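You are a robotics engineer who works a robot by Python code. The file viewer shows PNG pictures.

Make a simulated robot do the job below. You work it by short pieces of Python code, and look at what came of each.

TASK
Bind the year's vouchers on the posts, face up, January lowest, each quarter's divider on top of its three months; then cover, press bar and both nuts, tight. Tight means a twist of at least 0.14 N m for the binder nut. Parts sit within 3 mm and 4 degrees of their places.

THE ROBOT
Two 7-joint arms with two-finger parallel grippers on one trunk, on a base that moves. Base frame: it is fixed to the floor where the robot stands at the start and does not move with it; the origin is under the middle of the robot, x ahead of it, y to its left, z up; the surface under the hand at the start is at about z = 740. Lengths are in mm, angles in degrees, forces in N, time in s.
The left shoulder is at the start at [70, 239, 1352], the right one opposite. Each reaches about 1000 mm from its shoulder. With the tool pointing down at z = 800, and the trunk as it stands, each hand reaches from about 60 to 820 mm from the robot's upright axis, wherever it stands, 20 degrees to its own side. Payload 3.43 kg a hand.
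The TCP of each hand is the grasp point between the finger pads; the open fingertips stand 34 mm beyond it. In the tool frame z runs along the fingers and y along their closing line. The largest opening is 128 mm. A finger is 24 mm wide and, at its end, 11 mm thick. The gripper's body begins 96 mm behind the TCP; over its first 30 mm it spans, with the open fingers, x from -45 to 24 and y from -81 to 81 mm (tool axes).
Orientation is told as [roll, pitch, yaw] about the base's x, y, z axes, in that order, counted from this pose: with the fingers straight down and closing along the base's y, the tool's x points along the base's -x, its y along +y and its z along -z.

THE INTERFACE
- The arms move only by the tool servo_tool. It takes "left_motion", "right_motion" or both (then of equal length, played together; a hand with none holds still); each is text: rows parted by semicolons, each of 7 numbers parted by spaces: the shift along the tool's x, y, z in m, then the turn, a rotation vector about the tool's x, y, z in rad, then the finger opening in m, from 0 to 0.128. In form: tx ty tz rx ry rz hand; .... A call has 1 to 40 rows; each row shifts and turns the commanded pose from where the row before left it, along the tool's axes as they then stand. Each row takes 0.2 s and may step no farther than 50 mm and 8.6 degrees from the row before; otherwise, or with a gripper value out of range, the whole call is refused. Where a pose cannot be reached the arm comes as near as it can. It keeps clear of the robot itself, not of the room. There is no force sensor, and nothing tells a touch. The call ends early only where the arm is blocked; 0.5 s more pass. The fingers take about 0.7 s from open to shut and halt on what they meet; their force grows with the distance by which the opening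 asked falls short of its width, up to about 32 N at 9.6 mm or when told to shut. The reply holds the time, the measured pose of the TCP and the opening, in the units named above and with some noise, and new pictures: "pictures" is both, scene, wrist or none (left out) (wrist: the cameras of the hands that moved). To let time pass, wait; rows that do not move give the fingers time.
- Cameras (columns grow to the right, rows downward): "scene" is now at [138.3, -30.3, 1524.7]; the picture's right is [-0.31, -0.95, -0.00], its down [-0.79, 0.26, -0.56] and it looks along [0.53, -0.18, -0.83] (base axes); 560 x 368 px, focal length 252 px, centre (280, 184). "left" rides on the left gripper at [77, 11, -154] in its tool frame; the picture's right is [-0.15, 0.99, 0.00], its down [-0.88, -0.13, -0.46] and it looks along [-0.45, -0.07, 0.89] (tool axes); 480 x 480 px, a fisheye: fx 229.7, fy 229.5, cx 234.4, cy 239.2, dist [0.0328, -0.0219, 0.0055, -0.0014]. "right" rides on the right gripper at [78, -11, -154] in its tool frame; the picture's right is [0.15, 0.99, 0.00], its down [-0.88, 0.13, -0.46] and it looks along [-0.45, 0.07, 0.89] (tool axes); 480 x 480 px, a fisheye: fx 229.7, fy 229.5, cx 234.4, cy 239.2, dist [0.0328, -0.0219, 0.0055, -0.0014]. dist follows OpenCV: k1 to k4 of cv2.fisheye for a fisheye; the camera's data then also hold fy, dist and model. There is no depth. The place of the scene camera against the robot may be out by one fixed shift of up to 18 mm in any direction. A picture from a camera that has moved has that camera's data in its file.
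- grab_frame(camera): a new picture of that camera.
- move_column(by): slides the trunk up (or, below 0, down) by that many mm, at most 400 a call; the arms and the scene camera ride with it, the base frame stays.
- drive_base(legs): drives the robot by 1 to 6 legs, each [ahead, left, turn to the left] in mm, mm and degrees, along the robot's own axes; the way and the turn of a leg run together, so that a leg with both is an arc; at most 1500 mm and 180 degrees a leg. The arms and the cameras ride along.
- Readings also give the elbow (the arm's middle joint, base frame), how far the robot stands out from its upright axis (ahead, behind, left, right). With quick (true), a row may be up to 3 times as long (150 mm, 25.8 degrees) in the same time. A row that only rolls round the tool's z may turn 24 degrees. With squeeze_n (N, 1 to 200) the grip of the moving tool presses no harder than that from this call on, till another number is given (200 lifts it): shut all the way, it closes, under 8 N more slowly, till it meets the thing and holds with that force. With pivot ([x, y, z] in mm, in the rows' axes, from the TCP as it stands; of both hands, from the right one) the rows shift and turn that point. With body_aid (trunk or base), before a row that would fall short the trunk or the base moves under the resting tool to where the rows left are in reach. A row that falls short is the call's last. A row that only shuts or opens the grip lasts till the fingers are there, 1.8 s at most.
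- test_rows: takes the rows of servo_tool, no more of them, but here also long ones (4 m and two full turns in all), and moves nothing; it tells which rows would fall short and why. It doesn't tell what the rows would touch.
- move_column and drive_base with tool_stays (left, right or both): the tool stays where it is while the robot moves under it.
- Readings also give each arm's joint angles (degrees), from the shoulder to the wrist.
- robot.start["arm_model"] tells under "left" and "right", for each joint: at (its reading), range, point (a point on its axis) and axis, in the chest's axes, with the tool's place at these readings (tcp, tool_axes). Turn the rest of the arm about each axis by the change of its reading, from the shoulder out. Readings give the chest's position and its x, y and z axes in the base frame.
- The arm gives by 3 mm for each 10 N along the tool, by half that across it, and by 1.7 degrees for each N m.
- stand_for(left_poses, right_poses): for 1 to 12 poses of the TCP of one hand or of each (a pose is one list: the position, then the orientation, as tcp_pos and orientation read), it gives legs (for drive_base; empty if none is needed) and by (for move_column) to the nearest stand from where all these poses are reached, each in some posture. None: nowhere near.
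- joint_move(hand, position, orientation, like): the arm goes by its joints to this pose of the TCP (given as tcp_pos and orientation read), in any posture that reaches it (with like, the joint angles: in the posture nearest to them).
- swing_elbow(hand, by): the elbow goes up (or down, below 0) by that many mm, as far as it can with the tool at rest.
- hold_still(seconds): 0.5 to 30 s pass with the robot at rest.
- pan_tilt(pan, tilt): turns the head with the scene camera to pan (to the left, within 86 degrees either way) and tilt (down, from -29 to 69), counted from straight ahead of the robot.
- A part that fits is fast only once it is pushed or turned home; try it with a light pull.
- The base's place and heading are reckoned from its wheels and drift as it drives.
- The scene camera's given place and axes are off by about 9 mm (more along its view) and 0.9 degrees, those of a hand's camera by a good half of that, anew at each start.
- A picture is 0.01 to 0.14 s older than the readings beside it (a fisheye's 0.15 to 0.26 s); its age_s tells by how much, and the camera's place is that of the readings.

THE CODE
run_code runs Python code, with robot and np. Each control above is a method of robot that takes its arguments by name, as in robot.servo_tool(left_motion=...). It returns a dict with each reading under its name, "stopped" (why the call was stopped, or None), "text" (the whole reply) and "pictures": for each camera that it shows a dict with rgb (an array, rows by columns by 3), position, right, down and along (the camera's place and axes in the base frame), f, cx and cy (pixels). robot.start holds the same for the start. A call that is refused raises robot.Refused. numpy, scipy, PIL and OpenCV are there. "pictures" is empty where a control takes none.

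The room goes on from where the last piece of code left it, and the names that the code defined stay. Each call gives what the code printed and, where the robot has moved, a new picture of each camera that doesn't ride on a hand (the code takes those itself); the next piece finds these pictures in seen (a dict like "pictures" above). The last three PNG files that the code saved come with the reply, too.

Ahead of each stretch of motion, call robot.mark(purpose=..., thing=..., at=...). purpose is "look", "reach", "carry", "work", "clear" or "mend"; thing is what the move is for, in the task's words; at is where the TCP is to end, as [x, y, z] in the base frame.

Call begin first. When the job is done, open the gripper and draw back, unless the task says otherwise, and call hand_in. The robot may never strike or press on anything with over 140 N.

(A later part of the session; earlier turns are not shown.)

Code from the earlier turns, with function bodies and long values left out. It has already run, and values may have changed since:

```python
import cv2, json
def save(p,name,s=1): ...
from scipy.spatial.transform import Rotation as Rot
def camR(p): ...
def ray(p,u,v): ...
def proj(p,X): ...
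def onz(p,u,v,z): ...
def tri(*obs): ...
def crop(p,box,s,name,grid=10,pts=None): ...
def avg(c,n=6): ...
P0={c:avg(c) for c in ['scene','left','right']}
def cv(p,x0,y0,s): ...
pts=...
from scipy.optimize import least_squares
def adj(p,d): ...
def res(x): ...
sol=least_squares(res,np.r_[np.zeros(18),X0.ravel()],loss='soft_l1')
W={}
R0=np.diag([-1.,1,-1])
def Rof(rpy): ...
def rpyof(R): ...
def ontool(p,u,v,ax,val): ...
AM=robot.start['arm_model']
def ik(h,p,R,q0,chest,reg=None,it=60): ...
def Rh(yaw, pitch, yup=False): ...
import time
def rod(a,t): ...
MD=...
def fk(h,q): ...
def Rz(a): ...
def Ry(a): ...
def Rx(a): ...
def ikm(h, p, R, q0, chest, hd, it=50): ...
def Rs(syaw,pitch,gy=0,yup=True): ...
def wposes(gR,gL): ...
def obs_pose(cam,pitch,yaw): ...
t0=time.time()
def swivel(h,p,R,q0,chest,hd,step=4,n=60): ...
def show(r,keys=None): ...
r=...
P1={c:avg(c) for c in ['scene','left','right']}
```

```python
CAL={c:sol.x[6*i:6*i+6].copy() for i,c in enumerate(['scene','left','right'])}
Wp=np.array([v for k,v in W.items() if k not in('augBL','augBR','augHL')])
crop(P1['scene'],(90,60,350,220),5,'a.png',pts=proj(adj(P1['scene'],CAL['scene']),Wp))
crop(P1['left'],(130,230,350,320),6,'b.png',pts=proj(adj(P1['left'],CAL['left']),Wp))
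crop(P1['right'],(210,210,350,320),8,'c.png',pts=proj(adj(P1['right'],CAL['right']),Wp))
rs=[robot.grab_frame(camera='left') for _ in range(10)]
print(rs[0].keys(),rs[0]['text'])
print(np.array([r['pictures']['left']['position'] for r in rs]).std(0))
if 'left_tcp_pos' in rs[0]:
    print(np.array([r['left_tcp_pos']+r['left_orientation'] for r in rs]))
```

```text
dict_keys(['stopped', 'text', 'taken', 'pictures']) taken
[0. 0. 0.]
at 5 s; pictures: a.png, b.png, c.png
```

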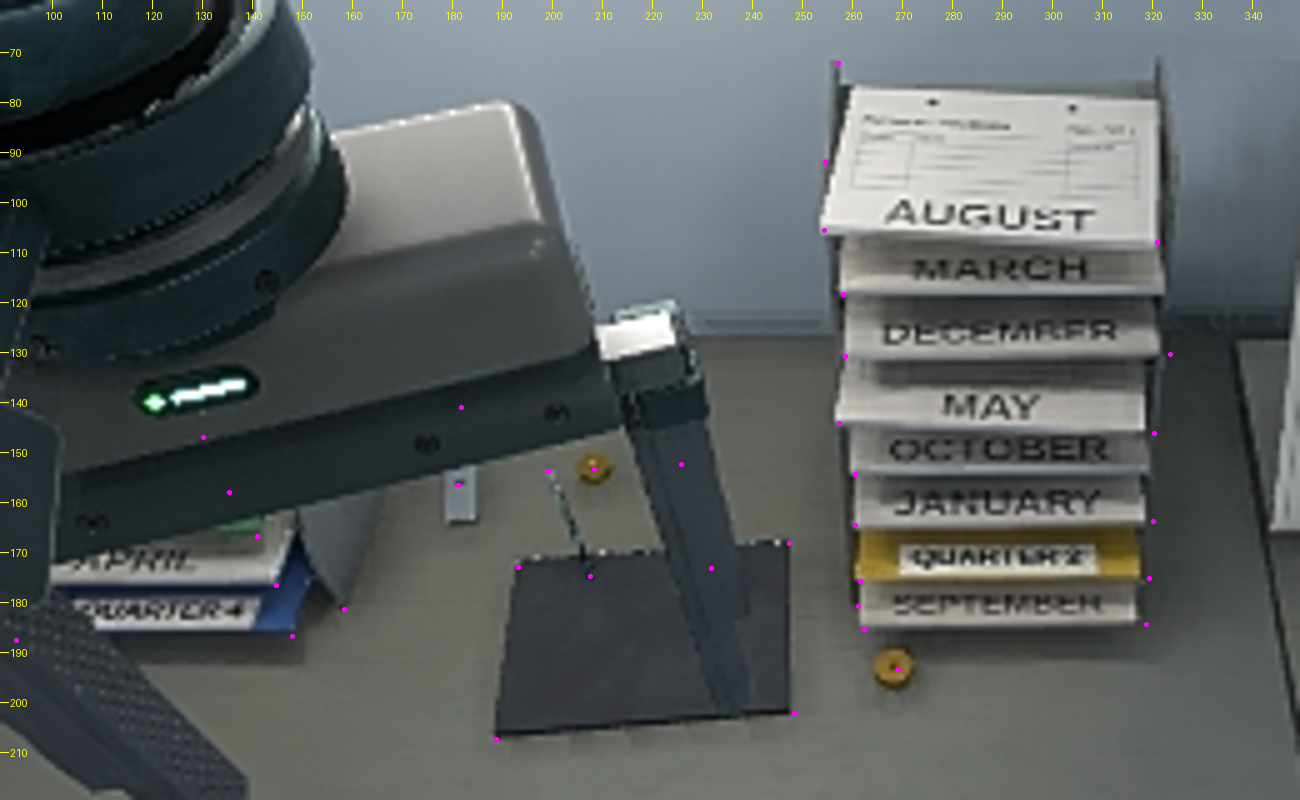

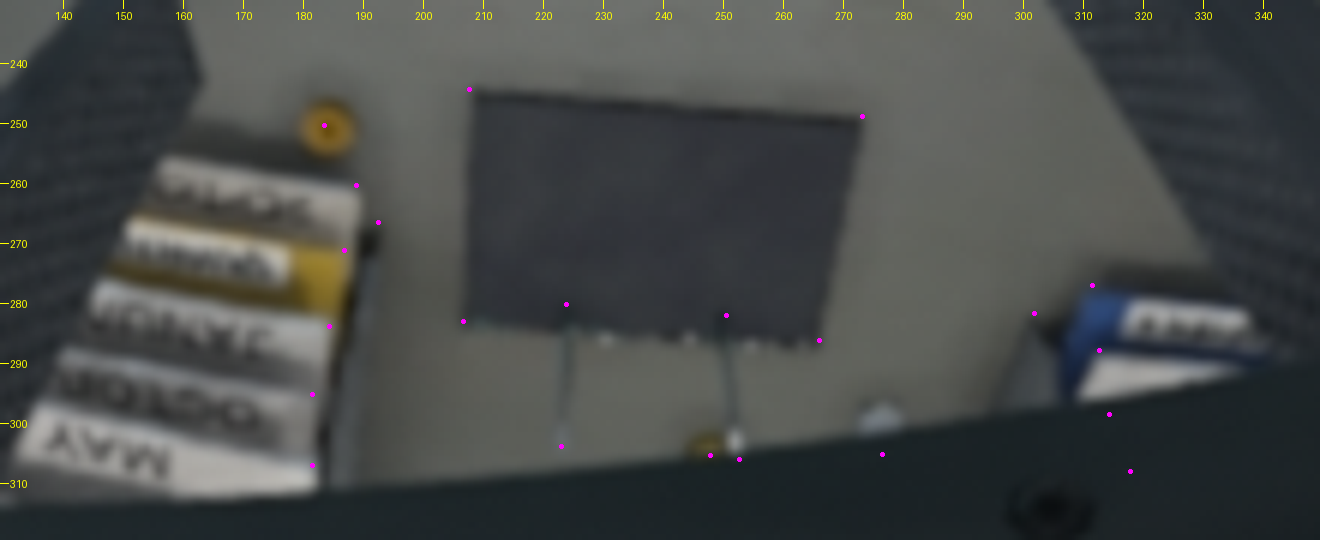

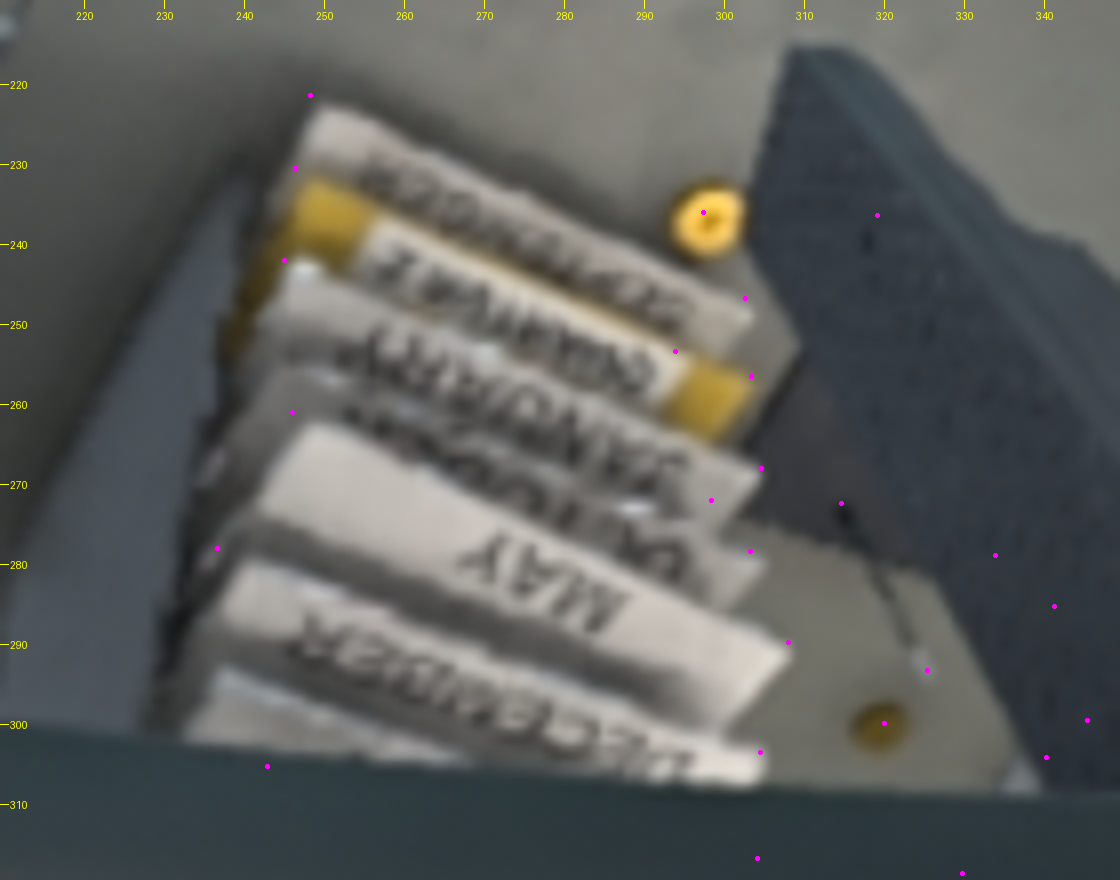

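```python
from scipy.spatial.transform import Slerp
from scipy.interpolate import PchipInterpolator
last=r
CMD={h:[np.array(r[h+'_tcp_pos'],float),Rof(r[h+'_orientation']),0.128] for h in('left','right')}
def rv(R): return Rot.from_matrix(R).as_rotvec()
def dense(h,wps,blend=25):
    # wps: (pos,R,opening mm or None[,step mm]) ; corners are rounded
    p,R,o=CMD[h];Ps=[p];Rs_=[R];Os=[o*1000];St=[]
    for w in wps:
        Ps.append(np.array(w[0],float));Rs_.append(w[1] if w[1] is not None else Rs_[-1]);Os.append(w[2] if len(w)>2 and w[2] is not None else Os[-1]);St.append(w[3] if len(w)>3 else 40)
    T=[0]
    for i in range(len(wps)):
        T.append(T[-1]+max(np.linalg.norm(Ps[i+1]-Ps[i])/St[i],np.degrees(np.linalg.norm(rv(Rs_[i].T@Rs_[i+1])))/min(7.5,St[i]/4+1),.5))
    n=max(1,int(np.ceil(T[-1]-1e-6)));T=np.array(T)*n/T[-1];tt=np.arange(1,n+1.);tt[-1]=T[-1]
    Ps=np.array(Ps);pos=np.array([np.interp(tt,T,Ps[:,k]) for k in range(3)]).T
    return pos,Slerp(T,Rot.from_matrix(np.array(Rs_)))(tt).as_matrix(),np.interp(tt,T,Os)
def rows(h,wps):
    pos,Rr,oo=dense(h,wps);p,R,_=CMD[h];out=[]
    for q,Q,o in zip(pos,Rr,oo):
        out.append(list(R.T@(q-p)/1000)+list(rv(R.T@Q))+[min(max(o/1000,0),.128)]);p,R=q,Q
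    return out,[p,R,out[-1][6]]
def txt(rw): return '; '.join(' '.join('%.6f'%x for x in a) for a in rw)
def test(h,wps):
    rw,_=rows(h,wps);t=robot.test_rows(**{h+'_motion':txt(rw)});print(len(rw),'rows:',t['text'][:600]);return t
def err(h,r=None):
    r=r or last
    return np.array(r[h+'_tcp_pos'])-CMD[h][0],np.degrees(rv(Rof(r[h+'_orientation'])@CMD[h][1].T))
def go(h,wps,extra=0,quiet=False,**kw):
    global last
    rw,end=rows(h,wps);rw+=[[0]*6+[end[2]]]*extra
    r=robot.servo_tool(**{h+'_motion':txt(rw)},**kw);last=r;CMD[h]=end
    e=err(h)
    if not quiet or r['stopped']: print(h,len(rw),'rows t',r['time'],'stopped',r['stopped'],'pos',r[h+'_tcp_pos'],'err',e[0],e[1],'open',r[h+'_opening'],'q',r[h+'_joint angles'],'elb',r[h+'_elbow'])
    if r['stopped']:
        print(r['text']);CMD[h]=[np.array(r[h+'_tcp_pos'],float),Rof(r[h+'_orientation']),end[2]];raise RuntimeError('stopped')
    return r
pm,Rm=obs_pose([330,-400,1200],22,16)
pO,RO=obs_pose([480,-243,1020],25,20)
print(pm,pO)
test('right',[(pm,Rm,90),(pO+[-50,-60,130],RO,60),(pO,RO,60)])
```

```text
[ 451.9 -353.6 1086.4] [ 603.8 -186.2  913.4]
17 rows: every row is in reach
at 5 s; pictures: scene
```

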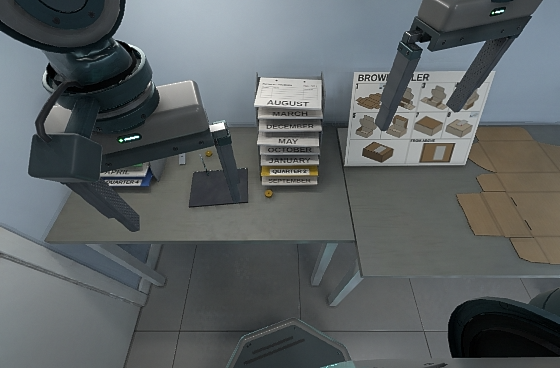

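```python
robot.mark(purpose='look',thing='posts',at=list(pO.round()))
r=go('right',[(pm,Rm,90)],extra=1)
P2={'right':avg('right')}
save(P2['right'],'r.png',2.5)
```

```text
right 10 rows t 8.2 stopped None pos [451.1, -353.4, 1086.3] err [-0.8  0.2 -0.1] [-0.1  0.2  0.1] open 89.7 q [90.6, 29.3, -82.2, 112.7, -108.0, 92.7, -102.8] elb [357.6, -709.1, 1264.9]
at 8 s; pictures: scene, r.png
```

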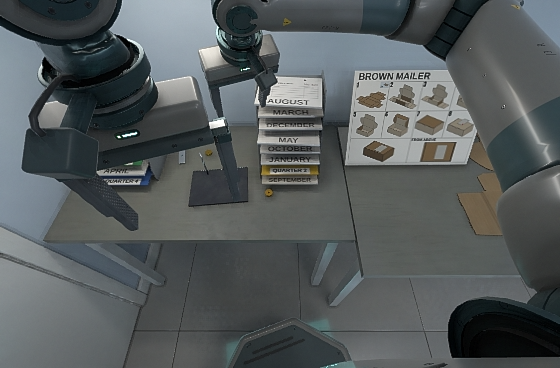

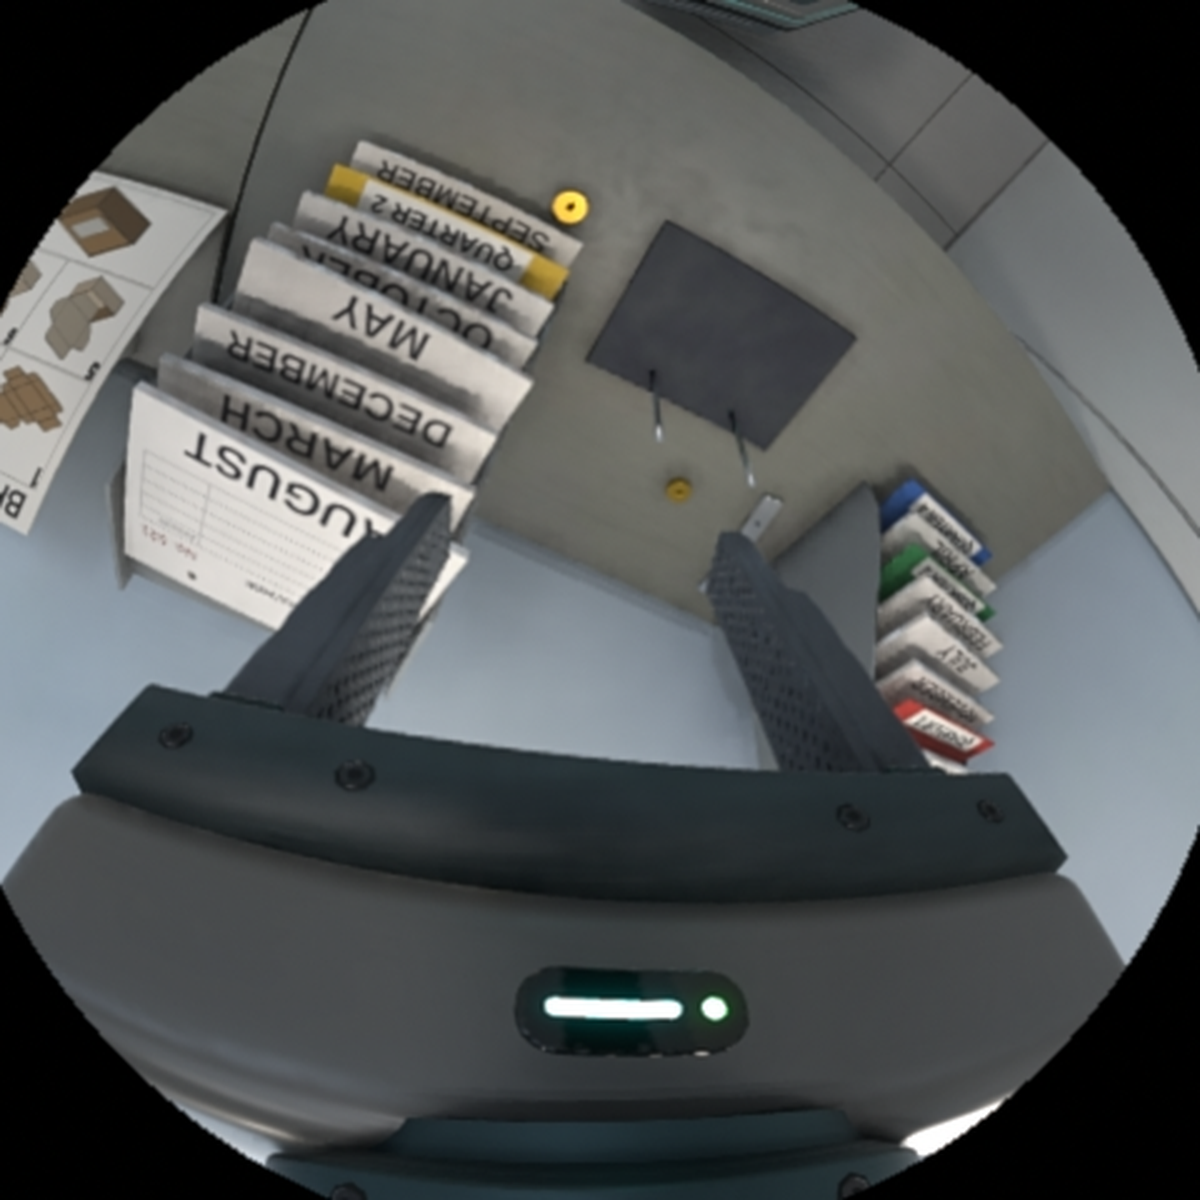

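```python
pO,RO=obs_pose([490,-243,1015],22,15);print(pO)
robot.mark(purpose='look',thing='posts',at=list(pO.round()))
r=go('right',[([505,-265,1075],None,80),([570,-215,1010],RO,65),(pO,RO,60,30)],extra=1)
P3={'right':avg('right'),'scene':avg('scene')}
save(P3['right'],'r.png',2.5)
crop(P2['right'],(220,70,360,230),8,'a.png')
crop(P2['right'],(40,50,250,260),6,'b.png')
```

```text
[ 612.7 -198.7  901.4]
right 11 rows t 11.2 stopped None pos [611.2, -197.9, 901.8] err [-1.5  0.8  0.4] [-0.3 -0.1  0.1] open 60.6 q [78.6, 1.7, -90.1, 54.5, -117.2, 69.4, -126.0] elb [348.2, -508.4, 1172.3]
at 11 s; pictures: scene, r.png, a.png, b.png
```

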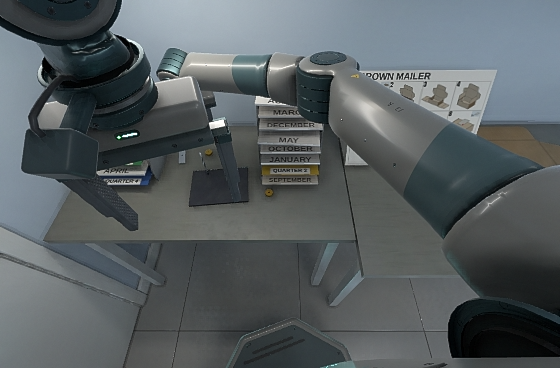

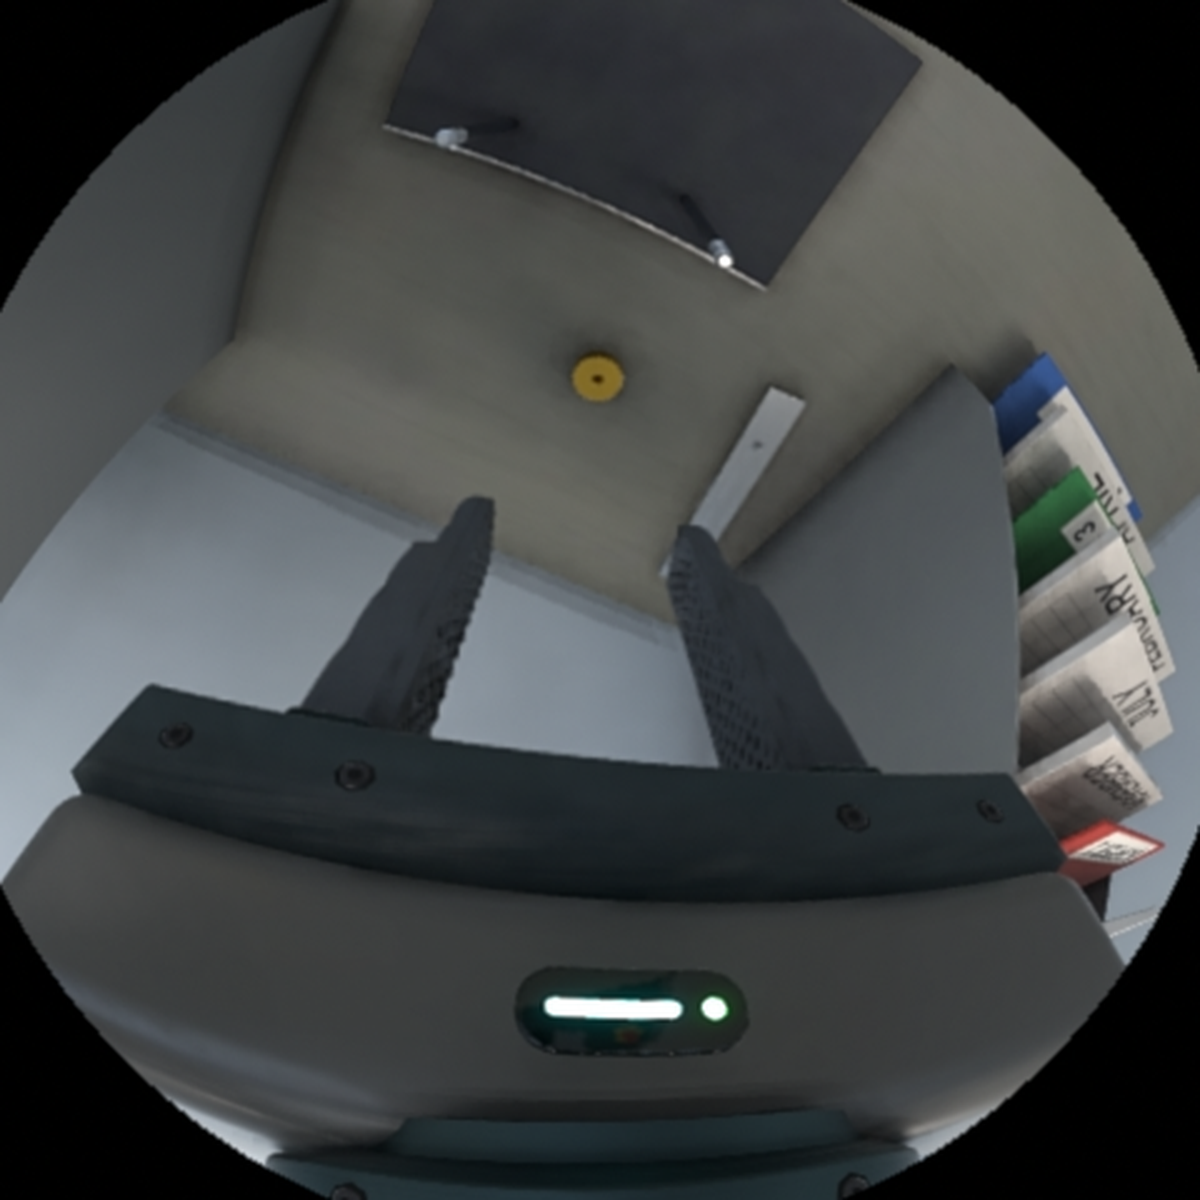

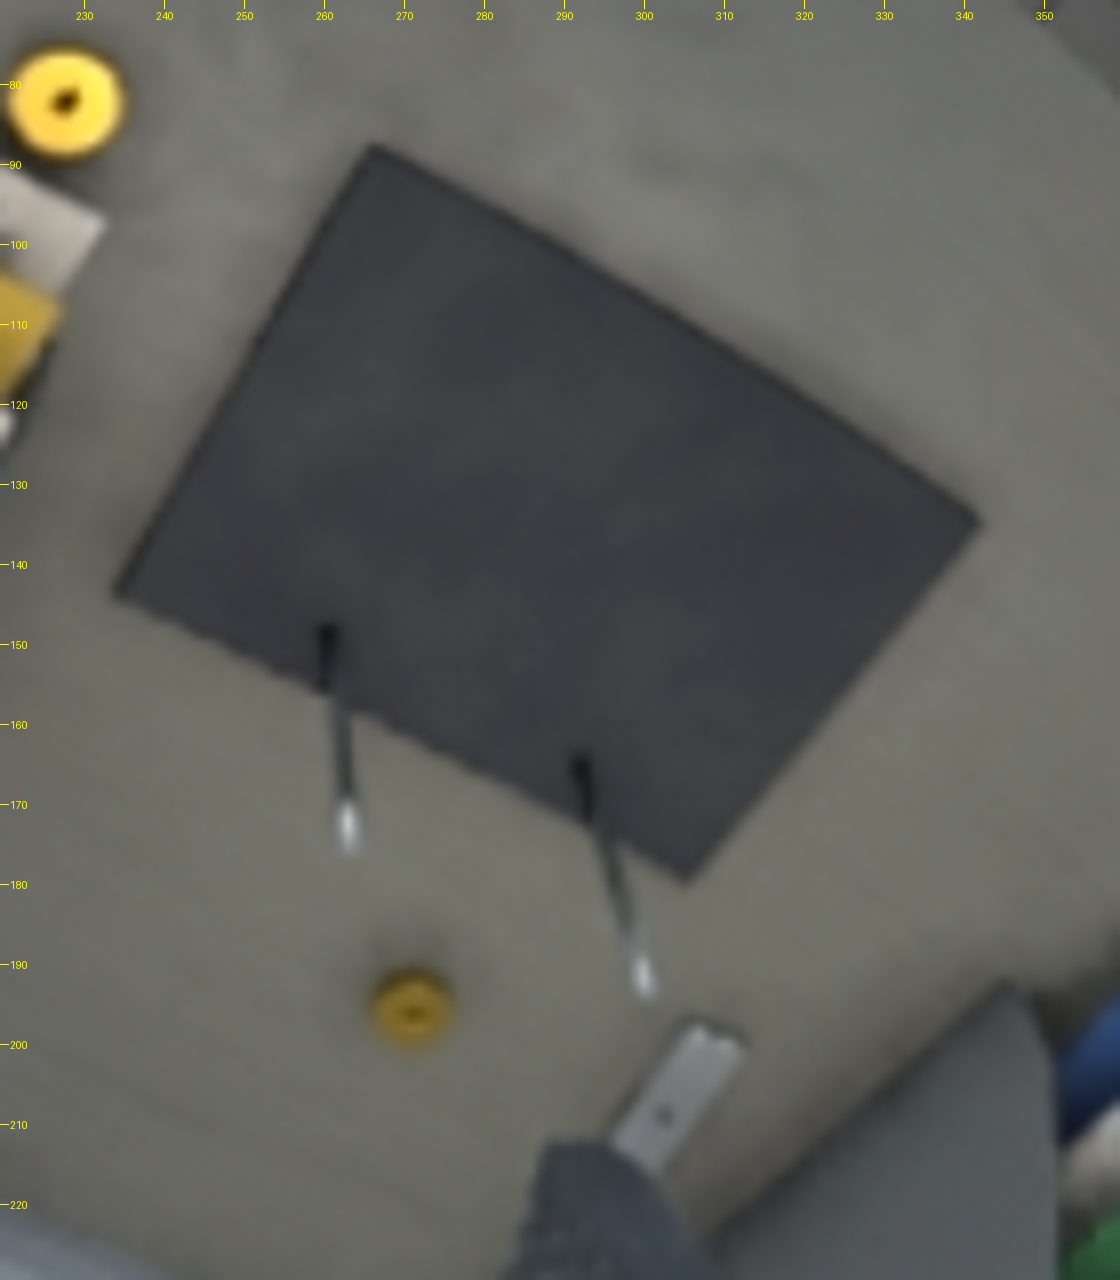

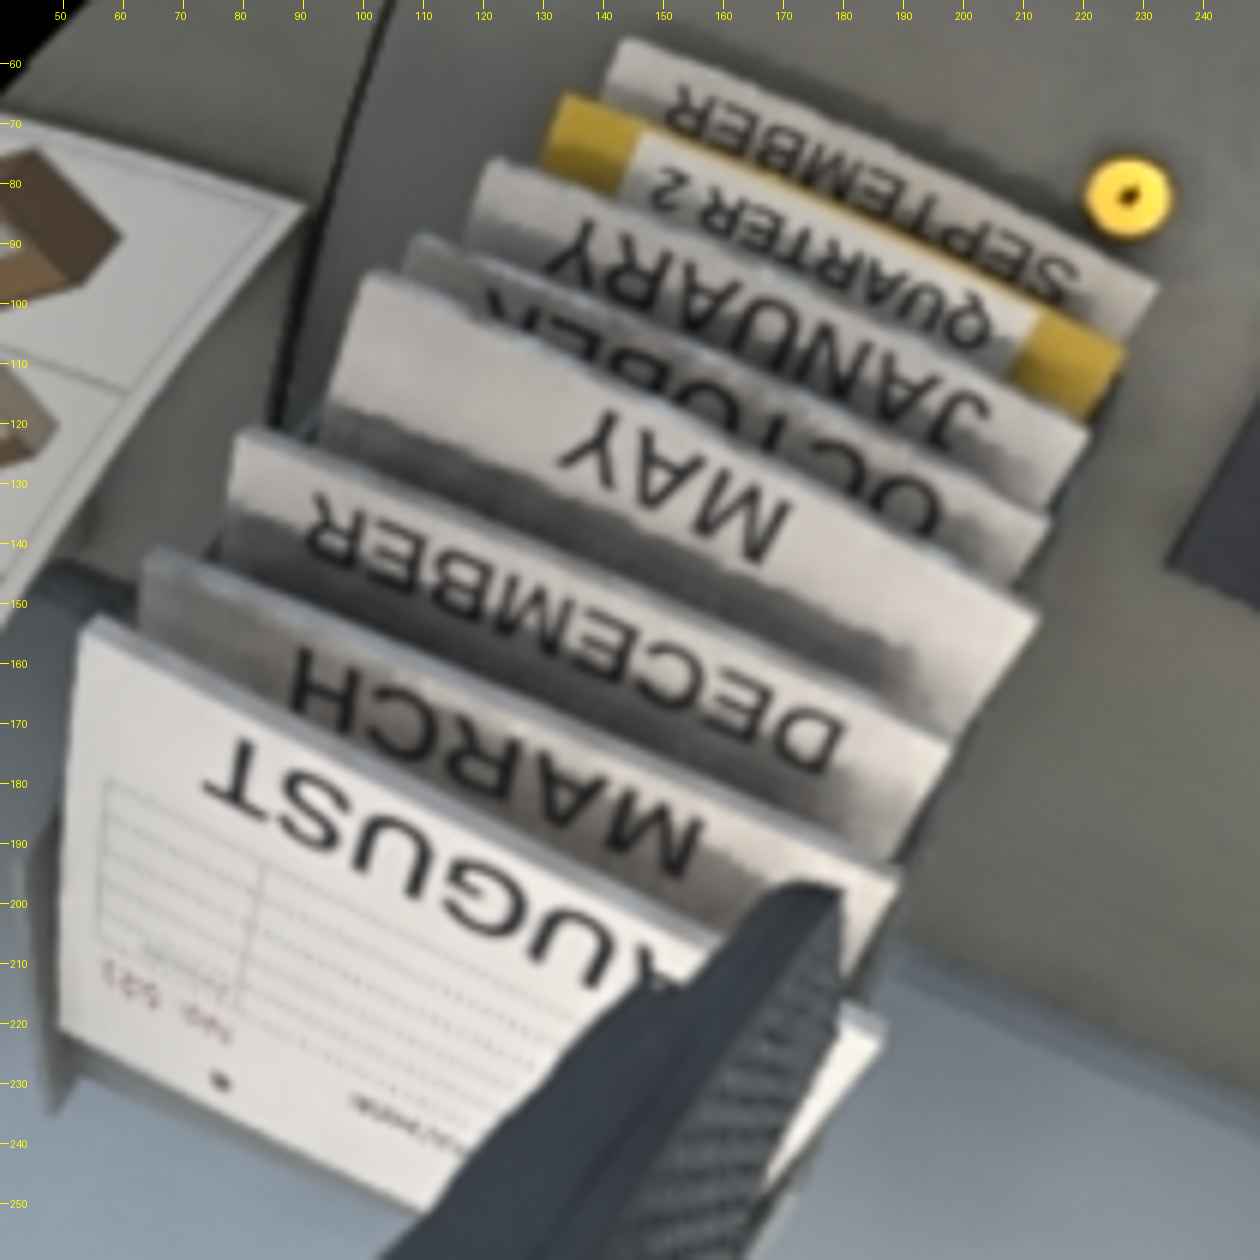

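```python
robot.mark(purpose='clear',thing='right rack',at=list(pO.round()))
r=robot.swing_elbow(hand='right',by=80);last=r;show(r,['right'])
P4={'right':avg('right'),'scene':avg('scene')}
print({k:v for k,v in P4['right'].items() if k!='rgb'});print({k:v for k,v in P3['right'].items() if k!='rgb'})
crop(P4['right'],(140,10,380,190),6,'a.png')
crop(P4['right'],(370,120,480,380),5,'b.png')
crop(P2['right'],(330,180,420,320),9,'c.png')
```

```text
stopped None; time 12.7; right_tcp_pos [611.6, -198.0, 902.2]; right_orientation [-0.2, -22.1, 15.2]; right_opening 60.6; right_joint angles [91.1, -1.7, -120.3, 54.4, -91.1, 53.1, -121.4]; right_elbow [352.9, -486.7, 1249.5]; 
{'position': array([ 490. , -241.8, 1015.4]), 'right': array([-0.4,  0.9, -0.1]), 'down': array([0.6, 0.3, 0.8]), 'along': array([ 0.7,  0.3, -0.7]), 'f': 229.7, 'cx': 234.4, 'cy': 239.2, 'fy': 229.5, 'dist': array([ 0., -0.,  0., -0.]), 'model': 'fisheye', 'age_s': 0.214}
{'position': array([ 489.9, -241.5, 1015. ]), 'right': array([-0.4,  0.9, -0.1]), 'down': array([0.6, 0.3, 0.8]), 'along': array([ 0.7,  0.3, -0.7]), 'f': 229.7, 'cx': 234.4, 'cy': 239.2, 'fy': 229.5, 'dist': array([ 0., -0.,  0., -0.]), 'model': 'fisheye', 'age_s': 0.221}
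at 13 s; pictures: scene, a.png, b.png, c.png
```

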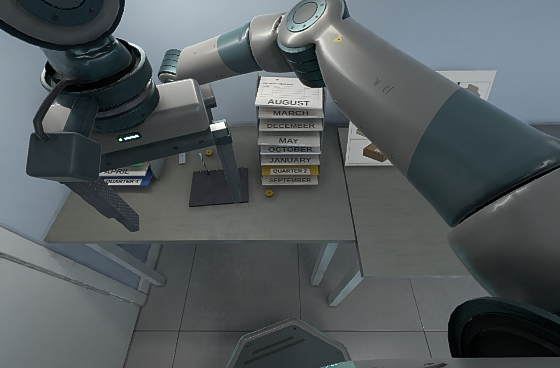

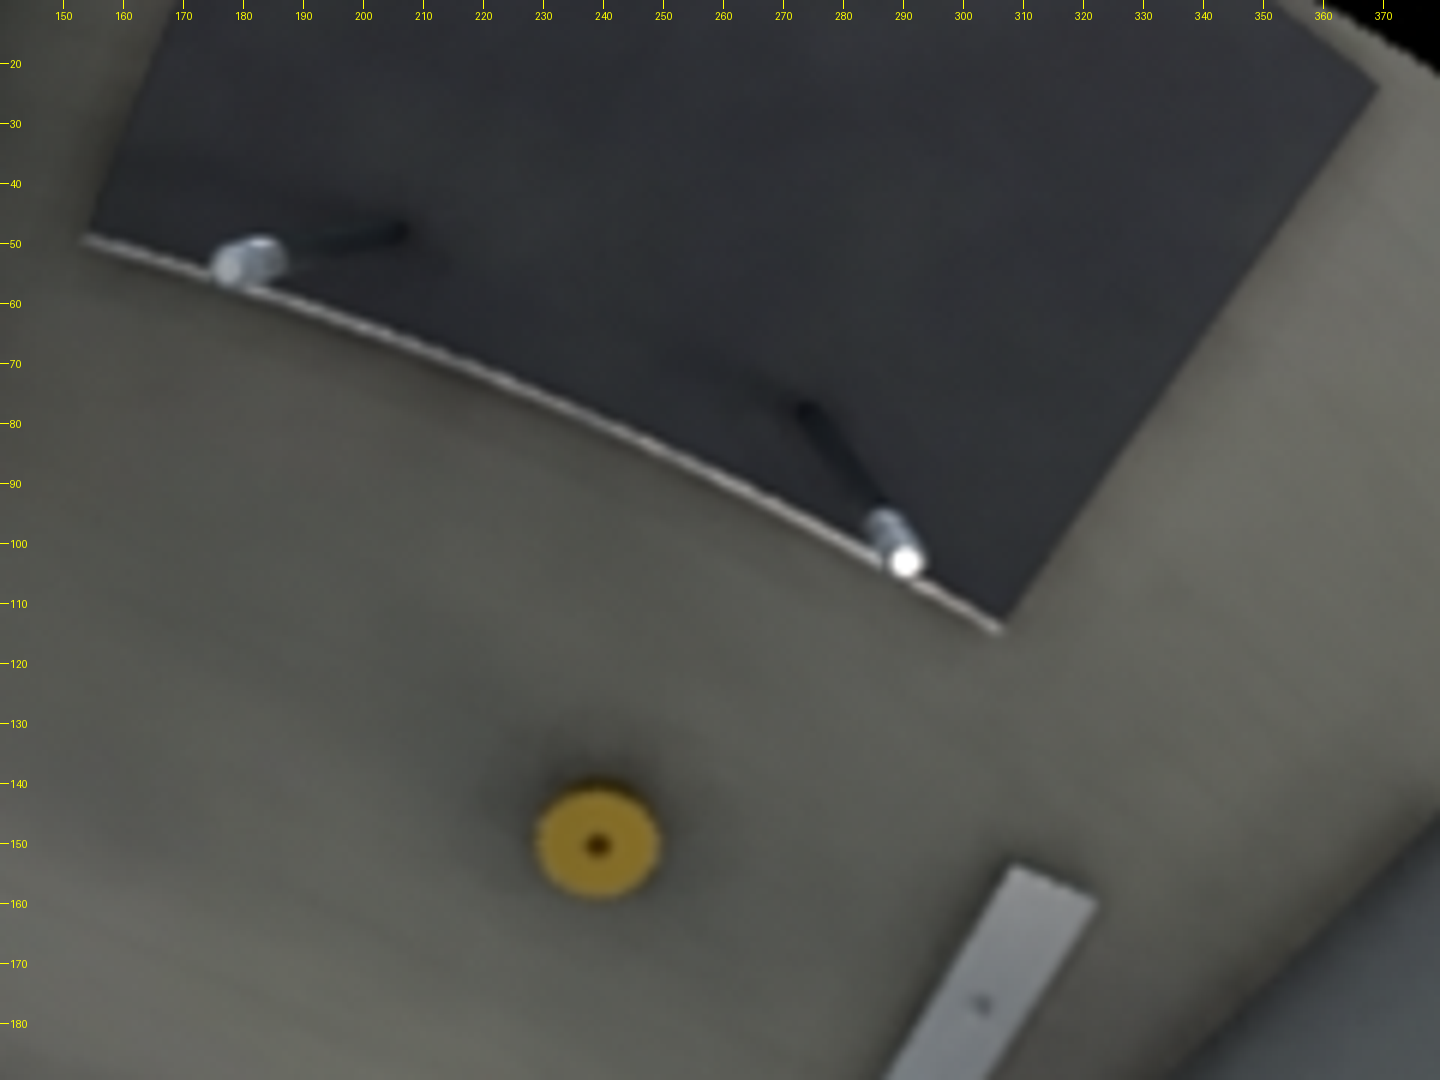

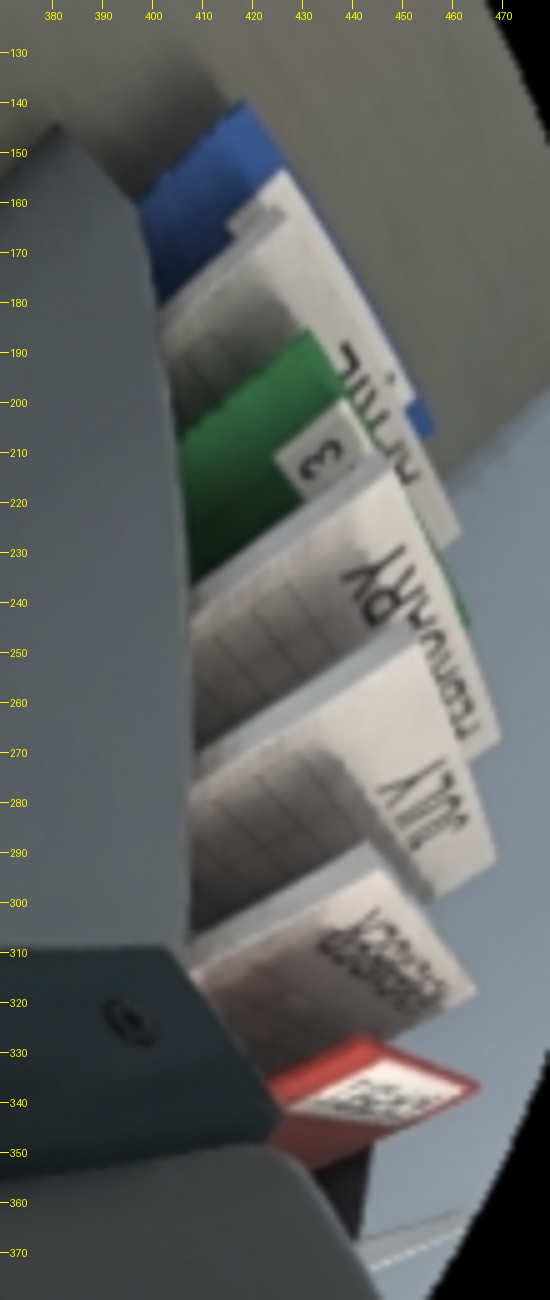

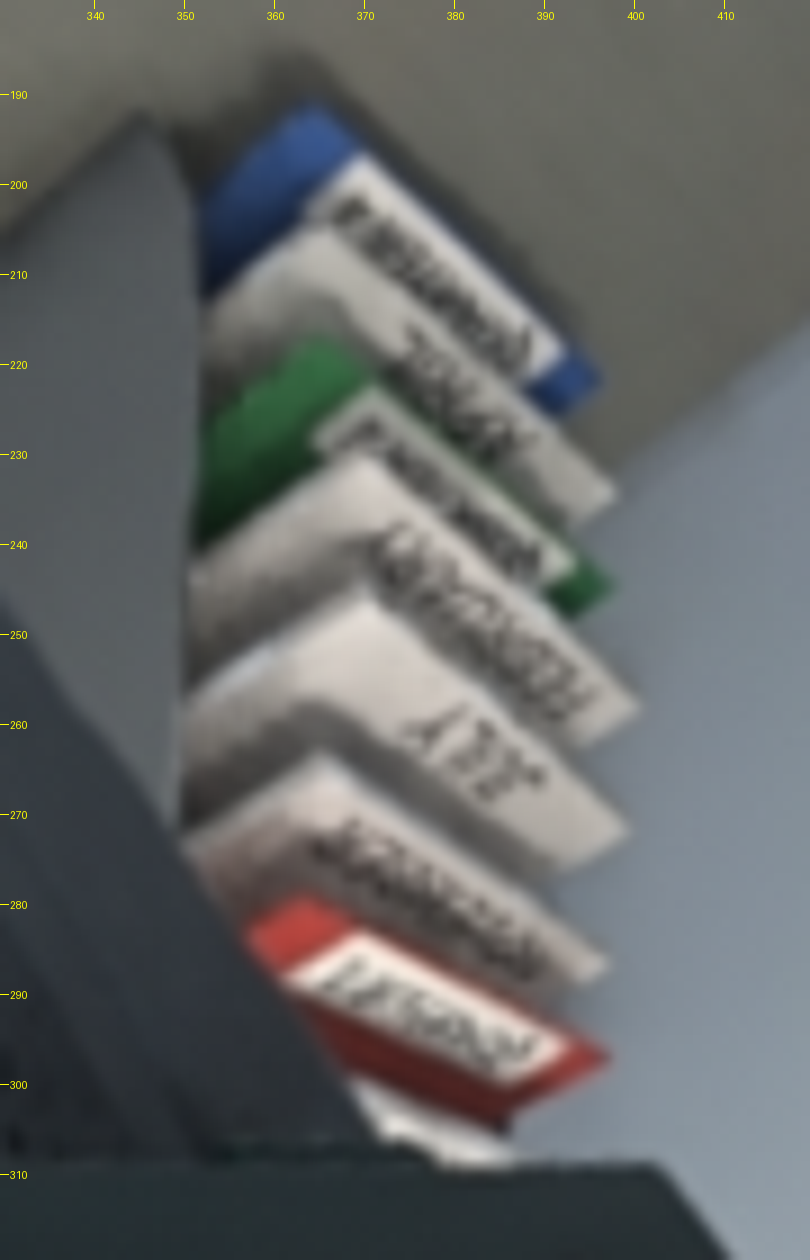

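```python
OBS=[]
PIC={'s0':('scene',P0['scene'],1),'l0':('left',P0['left'],1),'r0':('right',P0['right'],1),'s1':('scene',P1['scene'],0),'r2':('right',P2['right'],0),'r4':('right',P4['right'],0)}
idn={id(v[1]):k for k,v in PIC.items()}
for k,o in pts.items():
    for j,(p,u,v) in enumerate(o):
        if k in('augBL','augBR','augHL') and j==2: continue
        if k in('julR','augBR','rackR_topfront') and j==0: continue
        if k=='rackR_topfront':continue
        OBS.append((idn[id(p)],k,u,v,.7))
def add(pic,x0,y0,s,sig=.5,**d):
    for k,(X,Y) in d.items(): OBS.append((pic,k,X/s+x0-.5,Y/s+y0-.5,sig))
add('r2',220,70,8,nB=(66,101),bFR=(373,143),bFL=(984,523),bBL=(688,886),bBR=(111,597),pRb=(327,630),pRt=(350,851),pLb=(580,761),pLt=(647,996),nA=(413,1013),barH1=(665,1116),barC1=(697,1024),barC2=(745,1046),rackL_front=(1008,980))
add('r2',40,50,6,sepR=(625,39),sepL=(1160,288),q2R=(566,93),q2L=(1128,351),janR=(488,163),janL=(1090,438),octR=(414,240),octL=(1051,523),mayR=(366,278),mayL=(1041,620),decR=(240,435),decL=(951,749),marR=(149,556),marL=(899,884),augFR=(83,628),augFL=(884,1041),augBR=(59,1026),augHR=(220,1082))
add('r4',140,10,6,bBR=(84,237),bBL=(1003,630),bFL=(1381,87),pRb=(402,231),pRt=(227,270),pLb=(806,410),pLt=(905,562),nA=(597,845),barH1=(981,1005),barC1=(1013,865),barC2=(1098,902))
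add('r4',370,120,5,rackL_front=(57,121),q4R=(242,101),q4L=(435,432),aprR=(288,218),aprL=(461,533),q3R=(307,329),q3L=(471,622),febR=(397,467),febL=(501,740),julR=(415,640),julL=(497,860),novR=(378,868),novL=(477,992),q1R=(367,1038),q1L=(481,1086))
add('r2',330,180,9,rackL_front=(146,112),q4R=(316,103),q4L=(602,379),aprR=(322,229),aprL=(619,493),q3R=(323,334),q3L=(618,586),febR=(366,457),febL=(641,706),julR=(368,595),julL=(631,829),novR=(324,763),novL=(610,964),q1R=(303,897),q1L=(612,1056))
add('s1',90,60,5,augFL=(822,228),augFR=(1160,238),augBL=(851,86),augBR=(1156,100),augHL=(933,102),augHR=(1072,108),marL=(841,287),marR=(1164,289),decL=(842,352),decR=(1159,354),mayL=(835,419),mayR=(1145,425),octL=(852,469),octR=(1151,470),janL=(852,521),janR=(1145,522),q2L=(857,578),q2R=(1141,577),sepL=(859,622),sepR=(1137,622),nB=(893,666),nA=(593,466),bBL=(514,560),bBR=(789,541),bFR=(791,710),bFL=(494,735),pLt=(551,472),pLb=(587,569),q4R=(295,629),rackL_front=(343,609))
def drift(p,d):
    q=dict(p);B=Rz(d[2]);c=np.array([500,-240,0]);q['position']=B@(p['position']-c)+c+[d[0],d[1],0]
    for k in('right','down','along'):q[k]=B@p[k]
    return q
def BA():
    global W,CAL,CAM
    pk=list(PIC);cnt={}
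    for o in OBS:cnt.setdefault(o[1],[]).append(o)
    nm=[k for k in cnt if len(cnt[k])>1];ci={'scene':0,'left':1,'right':2}
    Xi=np.array([tri(*[(adj(PIC[o[0]][1],CAL[PIC[o[0]][0]]),o[2],o[3]) for o in cnt[k]])[0] for k in nm])
    grp={k:(np.array([nm.index(o[1]) for o in OBS if o[0]==k and o[1] in nm]),np.array([o[2:] for o in OBS if o[0]==k and o[1] in nm])) for k in pk}
    n0=21+6*len(pk)
    def cams(x):
        C={}
        for i,k in enumerate(pk):
            c,p,old=PIC[k];q=adj(p,x[6*ci[c]:6*ci[c]+6]+x[21+6*i:27+6*i]);C[k]=drift(q,x[18:21]) if old else q
        return C
    def f(x):
        C=cams(x);X=x[n0:].reshape(-1,3);r=[]
        for k in pk:
            i,o=grp[k];r.append(((proj(C[k],X[i])-o[:,:2])/o[:,2:]).ravel())
        r+=[x[:6]/[10,10,12,.6,.6,.6],x[6:12]/[3,3,4,.35,.35,.35],x[12:18]/[3,3,4,.35,.35,.35],x[18:21]/[6,6,.6],x[21:n0]/np.tile([.8,.8,.8,.15,.15,.15],len(pk))]
        g=lambda k:X[nm.index(k)]
        zs=np.array([g(k)[2] for k in['bBL','bBR','bFL','bFR']]);r+=[(zs-zs.mean())/.5]
        r+=[(g('pLt')-g('pLb'))[:2]/.5,(g('pRt')-g('pRb'))[:2]/.5,[(g('pLt')-g('pRt'))[2]/.3,(g('pLb')[2]-zs.mean())/1.5,(g('pRb')[2]-zs.mean())/1.5]]
        for s in['sep','q2','jan','oct','may','dec','mar','augF','q4','apr','q3','feb','jul','nov','q1']: r.append([(g(s+'L')-g(s+'R'))[2]/.7])
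        return np.concatenate(r)
    s=least_squares(f,np.r_[np.concatenate([CAL[c] for c in ci]),np.zeros(n0-18),Xi.ravel()],loss='soft_l1')
    CAL={c:s.x[6*i:6*i+6].copy() for c,i in ci.items()};CAM=cams(s.x);W=dict(zip(nm,s.x[n0:].reshape(-1,3)))
    print('cost',s.cost,'n',len(OBS),'drift',s.x[18:21]);print(np.round(s.x[:18].reshape(3,6),2).tolist())
    for i,k in enumerate(pk):print(k,np.round(s.x[21+6*i:27+6*i],2).tolist())
BA()
for k,v in W.items():print(k,v)
for s in['sep','q2','jan','oct','may','dec','mar','augF','q4','apr','q3','feb','jul','nov','q1']:
    a,b=W[s+'L'],W[s+'R'];print(s,(a+b)/2,round(np.linalg.norm(a-b),1),round(np.degrees(np.arctan2(-(a-b)[0],(a-b)[1])),1))
print(np.linalg.norm(W['pLt']-W['pRt']),np.linalg.norm(W['augHL']-W['augHR']),np.linalg.norm(W['augBL']-W['augFL']),np.linalg.norm(W['augBR']-W['augFR']))
```

```text
cost 69.91546961298243 n 231 drift [ 2.6 -0.2 -0.4]
[[-3.97, -10.11, -2.7, 0.62, -0.39, 0.32], [1.14, -2.06, -1.96, 0.2, 0.28, -0.07], [-2.09, 0.63, 3.66, 0.21, 0.34, 0.17]]
s0 [-0.07, -0.12, 0.07, 0.03, -0.06, -0.01]
l0 [0.08, -0.12, -0.07, 0.03, 0.04, -0.01]
r0 [-0.12, -0.04, 0.07, -0.01, -0.0, 0.13]
s1 [0.04, 0.07, -0.09, -0.0, 0.04, 0.02]
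r2 [0.22, 0.1, 0.17, 0.09, -0.06, 0.0]
r4 [-0.22, -0.02, -0.14, -0.03, 0.14, -0.08]
bBL [ 539.7 -147.1  746. ]
bBR [ 534.2 -335.7  745.8]
bFR [ 396.1 -331.1  745.9]
bFL [ 402.1 -143.4  745.8]
pLb [ 519.3 -200.8  748.1]
pLt [ 519.2 -200.7  856.8]
pRb [ 517.1 -280.4  746.1]
pRt [ 517.1 -280.5  856.8]
nA [ 617.2 -198.7  751.8]
nB [ 415.9 -399.2  753.4]
augFL [ 526.8 -383.8 1012.2]
augFR [ 490.6 -557.1 1012.1]
augBL [ 650.6 -409.2 1013.9]
augBR [ 613.  -582.4 1013.6]
augHL [ 628.3 -454.8 1013.5]
marL [ 516.5 -390.2  978.9]
decL [ 503.8 -388.6  944.8]
decR [ 481.8 -564.5  944.8]
mayL [ 482.1 -379.8  915.1]
mayR [ 452.  -553.   915.1]
octL [ 475.7 -385.3  877.5]
janL [ 461.  -383.1  848.7]
janR [ 439.6 -558.5  848.7]
q2L [ 446.7 -381.9  810.2]
q2R [ 425.8 -557.4  810.2]
sepL [ 433.  -380.   780.9]
sepR [ 411.9 -555.6  781. ]
q4L [498.1 156.  776.3]
q4R [477.1 -19.5 776.3]
aprL [511.2 154.9 814.1]
aprR [490.9 -20.7 814.2]
q3L [525.  152.7 842.3]
q3R [504.9 -22.4 842.1]
febL [534.6 154.9 880.9]
febR [507.6 -20.9 881.2]
julL [552.5 153.4 913.3]
julR [522.5 -22.1 913.4]
novL [573.8 152.2 946.6]
q1L [580.6 146.9 974.6]
junL [ 593.7  145.9 1010.2]
covL [ 607.2  141.9 1044. ]
barH1 [ 616.6 -103.   748.1]
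barH2 [698.1 -95.5 747.4]
rackR_front [ 477.6 -377.4  742.1]
rackR_topback [ 673.6 -402.5 1014.9]
rackL_front [518.4 -31.8 740.6]
barC1 [ 584.4 -114.4  743. ]
barC2 [582.4 -93.  743.8]
octR [ 454.7 -561.2  877.4]
marR [ 494.7 -565.   978.8]
augHR [ 606.1 -531.3 1017.1]
novR [547.8 -23.9 946.7]
q1R [559.  -29.5 974.7]
sep [ 422.5 -467.8  781. ] 176.8 -6.8
q2 [ 436.2 -469.6  810.2] 176.7 -6.8
jan [ 450.3 -470.8  848.7] 176.7 -7.0
oct [ 465.2 -473.3  877.4] 177.2 -6.8
may [ 467.1 -466.4  915.1] 175.8 -9.8
dec [ 492.8 -476.6  944.8] 177.3 -7.1
mar [ 505.6 -477.6  978.8] 176.1 -7.1
augF [ 508.7 -470.4 1012.2] 177.1 -11.8
q4 [487.6  68.2 776.3] 176.7 -6.8
apr [501.   67.1 814.2] 176.8 -6.6
q3 [515.   65.2 842.2] 176.2 -6.6
feb [521.1  67.  881.1] 177.8 -8.7
jul [537.5  65.6 913.4] 178.0 -9.7
nov [560.8  64.1 946.6] 178.0 -8.4
q1 [569.8  58.7 974.6] 177.8 -7.0
79.87323155366765 79.72176628536393 126.46988176414517 125.02117310101842
at 13 s; pictures: none, as the robot has not moved
```

```python
CH=np.array(last['chest position']);HD=11.5
q0=np.array(last['left_joint angles'])
for tgt in([260,-400,900],[300,-440,880],[230,-330,950]):
  for seed in([5,3,-72,100,-70,-58,-15],[30,20,-90,110,-60,-70,-30]):
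    q1,e,ps,m=ikm('left',tgt,Rs(-7,0),seed,CH,HD);print(tgt,q1.round(),e,m,ps[3].round())
  for s in np.linspace(0,1,9):
    t,R_,ps,_=fk('left',q0+(q1-q0)*s);B=Rz(HD)
    print('   ',(B@t+CH).round(),(B@R_[:,2]).round(1),'wrist',(B@ps[5]+CH).round(),'elbow',(B@ps[3]+CH).round())
S1=CAM['s1']
for X,Y in[(115,603),(500,603),(887,602),(905,690),(1390,695)]:print(onz(S1,X/2.5,Y/2.5,741))
```

```text
[260, -400, 900] [  2.  11. -70. 117. -72. -55. -21.] 1.7112135109858138e-13 26.90005178885926 [-140.  -85.  831.]
[260, -400, 900] [  2.  11. -70. 117. -72. -55. -21.] 9.099386826154683e-14 26.90005726330476 [-140.  -84.  831.]
    [ 163. -270. 1163.] [ 0.  0. -1.] wrist [ 162. -271. 1399.] elbow [   8. -111. 1654.]
    [ 156. -367. 1100.] [-0.1 -0.3 -0.9] wrist [ 188. -297. 1323.] elbow [ 127.  -82. 1577.]
    [ 130. -465. 1076.] [-0.3 -0.6 -0.7] wrist [ 195. -323. 1253.] elbow [ 214.  -59. 1464.]
    [ 115. -547. 1094.] [-0.3 -0.9 -0.4] wrist [ 190. -345. 1191.] elbow [ 259.  -44. 1328.]
    [ 132. -594. 1129.] [-0.2 -1.  -0. ] wrist [ 177. -362. 1135.] elbow [ 257.  -38. 1184.]
    [ 184. -598. 1147.] [ 0.1 -1.   0.3] wrist [ 159. -373. 1080.] elbow [ 209.  -40. 1049.]
    [ 249. -559. 1116.] [ 0.5 -0.8  0.4] wrist [ 132. -377. 1022.] elbow [120. -50. 938.]
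    [ 286. -488. 1027.] [ 0.8 -0.5  0.3] wrist [  90. -376.  960.] elbow [ -1. -66. 862.]
    [ 260. -400.  900.] [ 1.  -0.1  0. ] wrist [  26. -371.  900.] elbow [-140.  -84.  831.]
[300, -440, 880] [  6.   6. -71. 107. -72. -56. -17.] 1.9065862296939058e-13 28.52510392637062 [ -96. -118.  832.]
[300, -440, 880] [  7.   6. -72. 107. -72. -56. -17.] 1.2710574864626038e-13 28.541113490699644 [ -96. -118.  832.]
    [ 163. -270. 1163.] [ 0.  0. -1.] wrist [ 162. -271. 1399.] elbow [   8. -111. 1654.]
    [ 168. -371. 1103.] [-0.1 -0.3 -1. ] wrist [ 193. -302. 1327.] elbow [ 125.  -88. 1580.]
    [ 152. -475. 1078.] [-0.2 -0.6 -0.8] wrist [ 206. -333. 1259.] elbow [ 212.  -70. 1472.]
    [ 143. -562. 1092.] [-0.3 -0.9 -0.4] wrist [ 206. -360. 1196.] elbow [ 260.  -59. 1341.]
    [ 164. -616. 1124.] [-0.1 -1.  -0.1] wrist [ 199. -383. 1138.] elbow [ 265.  -57. 1202.]
    [ 218. -626. 1139.] [ 0.1 -1.   0.2] wrist [ 186. -399. 1081.] elbow [ 225.  -63. 1069.]
    [ 284. -592. 1106.] [ 0.5 -0.8  0.4] wrist [ 164. -408. 1018.] elbow [146. -77. 955.]
    [ 324. -525. 1014.] [ 0.8 -0.5  0.3] wrist [ 127. -412.  950.] elbow [ 35. -96. 873.]
    [ 300. -440.  880.] [ 1.  -0.1  0. ] wrist [  66. -411.  880.] elbow [ -96. -118.  832.]
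[230, -330, 950] [ -2.  19. -66. 132. -65. -56. -30.] 4.0321343866794623e-13 11.525477522369812 [-173.  -29.  842.]
[230, -330, 950] [ -1.  19. -67. 132. -65. -56. -29.] 1.626894621417607e-13 11.525497205341168 [-172.  -28.  843.]
    [ 163. -270. 1163.] [ 0.  0. -1.] wrist [ 162. -271. 1399.] elbow [   8. -111. 1654.]
    [ 139. -362. 1099.] [-0.2 -0.3 -0.9] wrist [ 179. -291. 1321.] elbow [ 128.  -74. 1575.]
    [ 100. -453. 1083.] [-0.3 -0.6 -0.7] wrist [ 177. -310. 1253.] elbow [ 213.  -44. 1459.]
    [  77. -524. 1109.] [-0.4 -0.9 -0.4] wrist [ 165. -323. 1197.] elbow [ 255.  -21. 1320.]
    [  93. -560. 1154.] [-0.2 -1.   0. ] wrist [ 148. -331. 1146.] elbow [ 247.   -8. 1174.]
    [ 147. -552. 1177.] [ 0.1 -0.9  0.3] wrist [ 127. -331. 1098.] elbow [ 191.   -4. 1040.]
    [ 213. -504. 1151.] [ 0.5 -0.8  0.4] wrist [  98. -325. 1048.] elbow [ 95.  -8. 932.]
    [ 252. -425. 1068.] [ 0.8 -0.5  0.3] wrist [  56. -315.  997.] elbow [-32. -17. 864.]
    [ 230. -330.  950.] [ 1.  -0.1  0. ] wrist [  -4. -301.  950.] elbow [-172.  -28.  843.]
[337.7 263.8 741. ]
[ 281.6 -186.2  741. ]
[ 227.  -633.6  741. ]
[ 128.1 -624.2  741. ]
[   60.3 -1131.7   741. ]
at 13 s; pictures: none, as the robot has not moved
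```

```python
def uv(yaw): return Rz(yaw)@np.array([1.,0,0]),Rz(yaw)@np.array([0,1.,0])
ZZ=np.array([0,0,1.])
robot.mark(purpose='reach',thing='January voucher',at=[438,-469,846])
tgt=[280,-360,880];Rt=Rs(-7,0)
q1,e,ps,m=ikm('left',tgt,Rt,[5,10,-70,110,-70,-55,-20],CH,HD);print(q1,e,m)
r=robot.joint_move(hand='left',position=tgt,orientation=[float(x) for x in rpyof(Rt)],like=[float(x) for x in q1]);last=r;show(r)
CMD['left']=[np.array(tgt,float),Rt,.128]
print(err('left'))
```

```text
[  3.4  15.8 -67.6 116.  -70.8 -52.8 -15.9] 6.07087979554246e-14 27.99813974509128
Traceback (most recent call last):
  File "code18", line 7, in <module>
    r=robot.joint_move(hand='left',position=tgt,orientation=[float(x) for x in rpyof(Rt)],like=[float(x) for x in q1]);last=r;show(r)
Refused: it found no way there; nothing moved
at 13 s; pictures: scene
```

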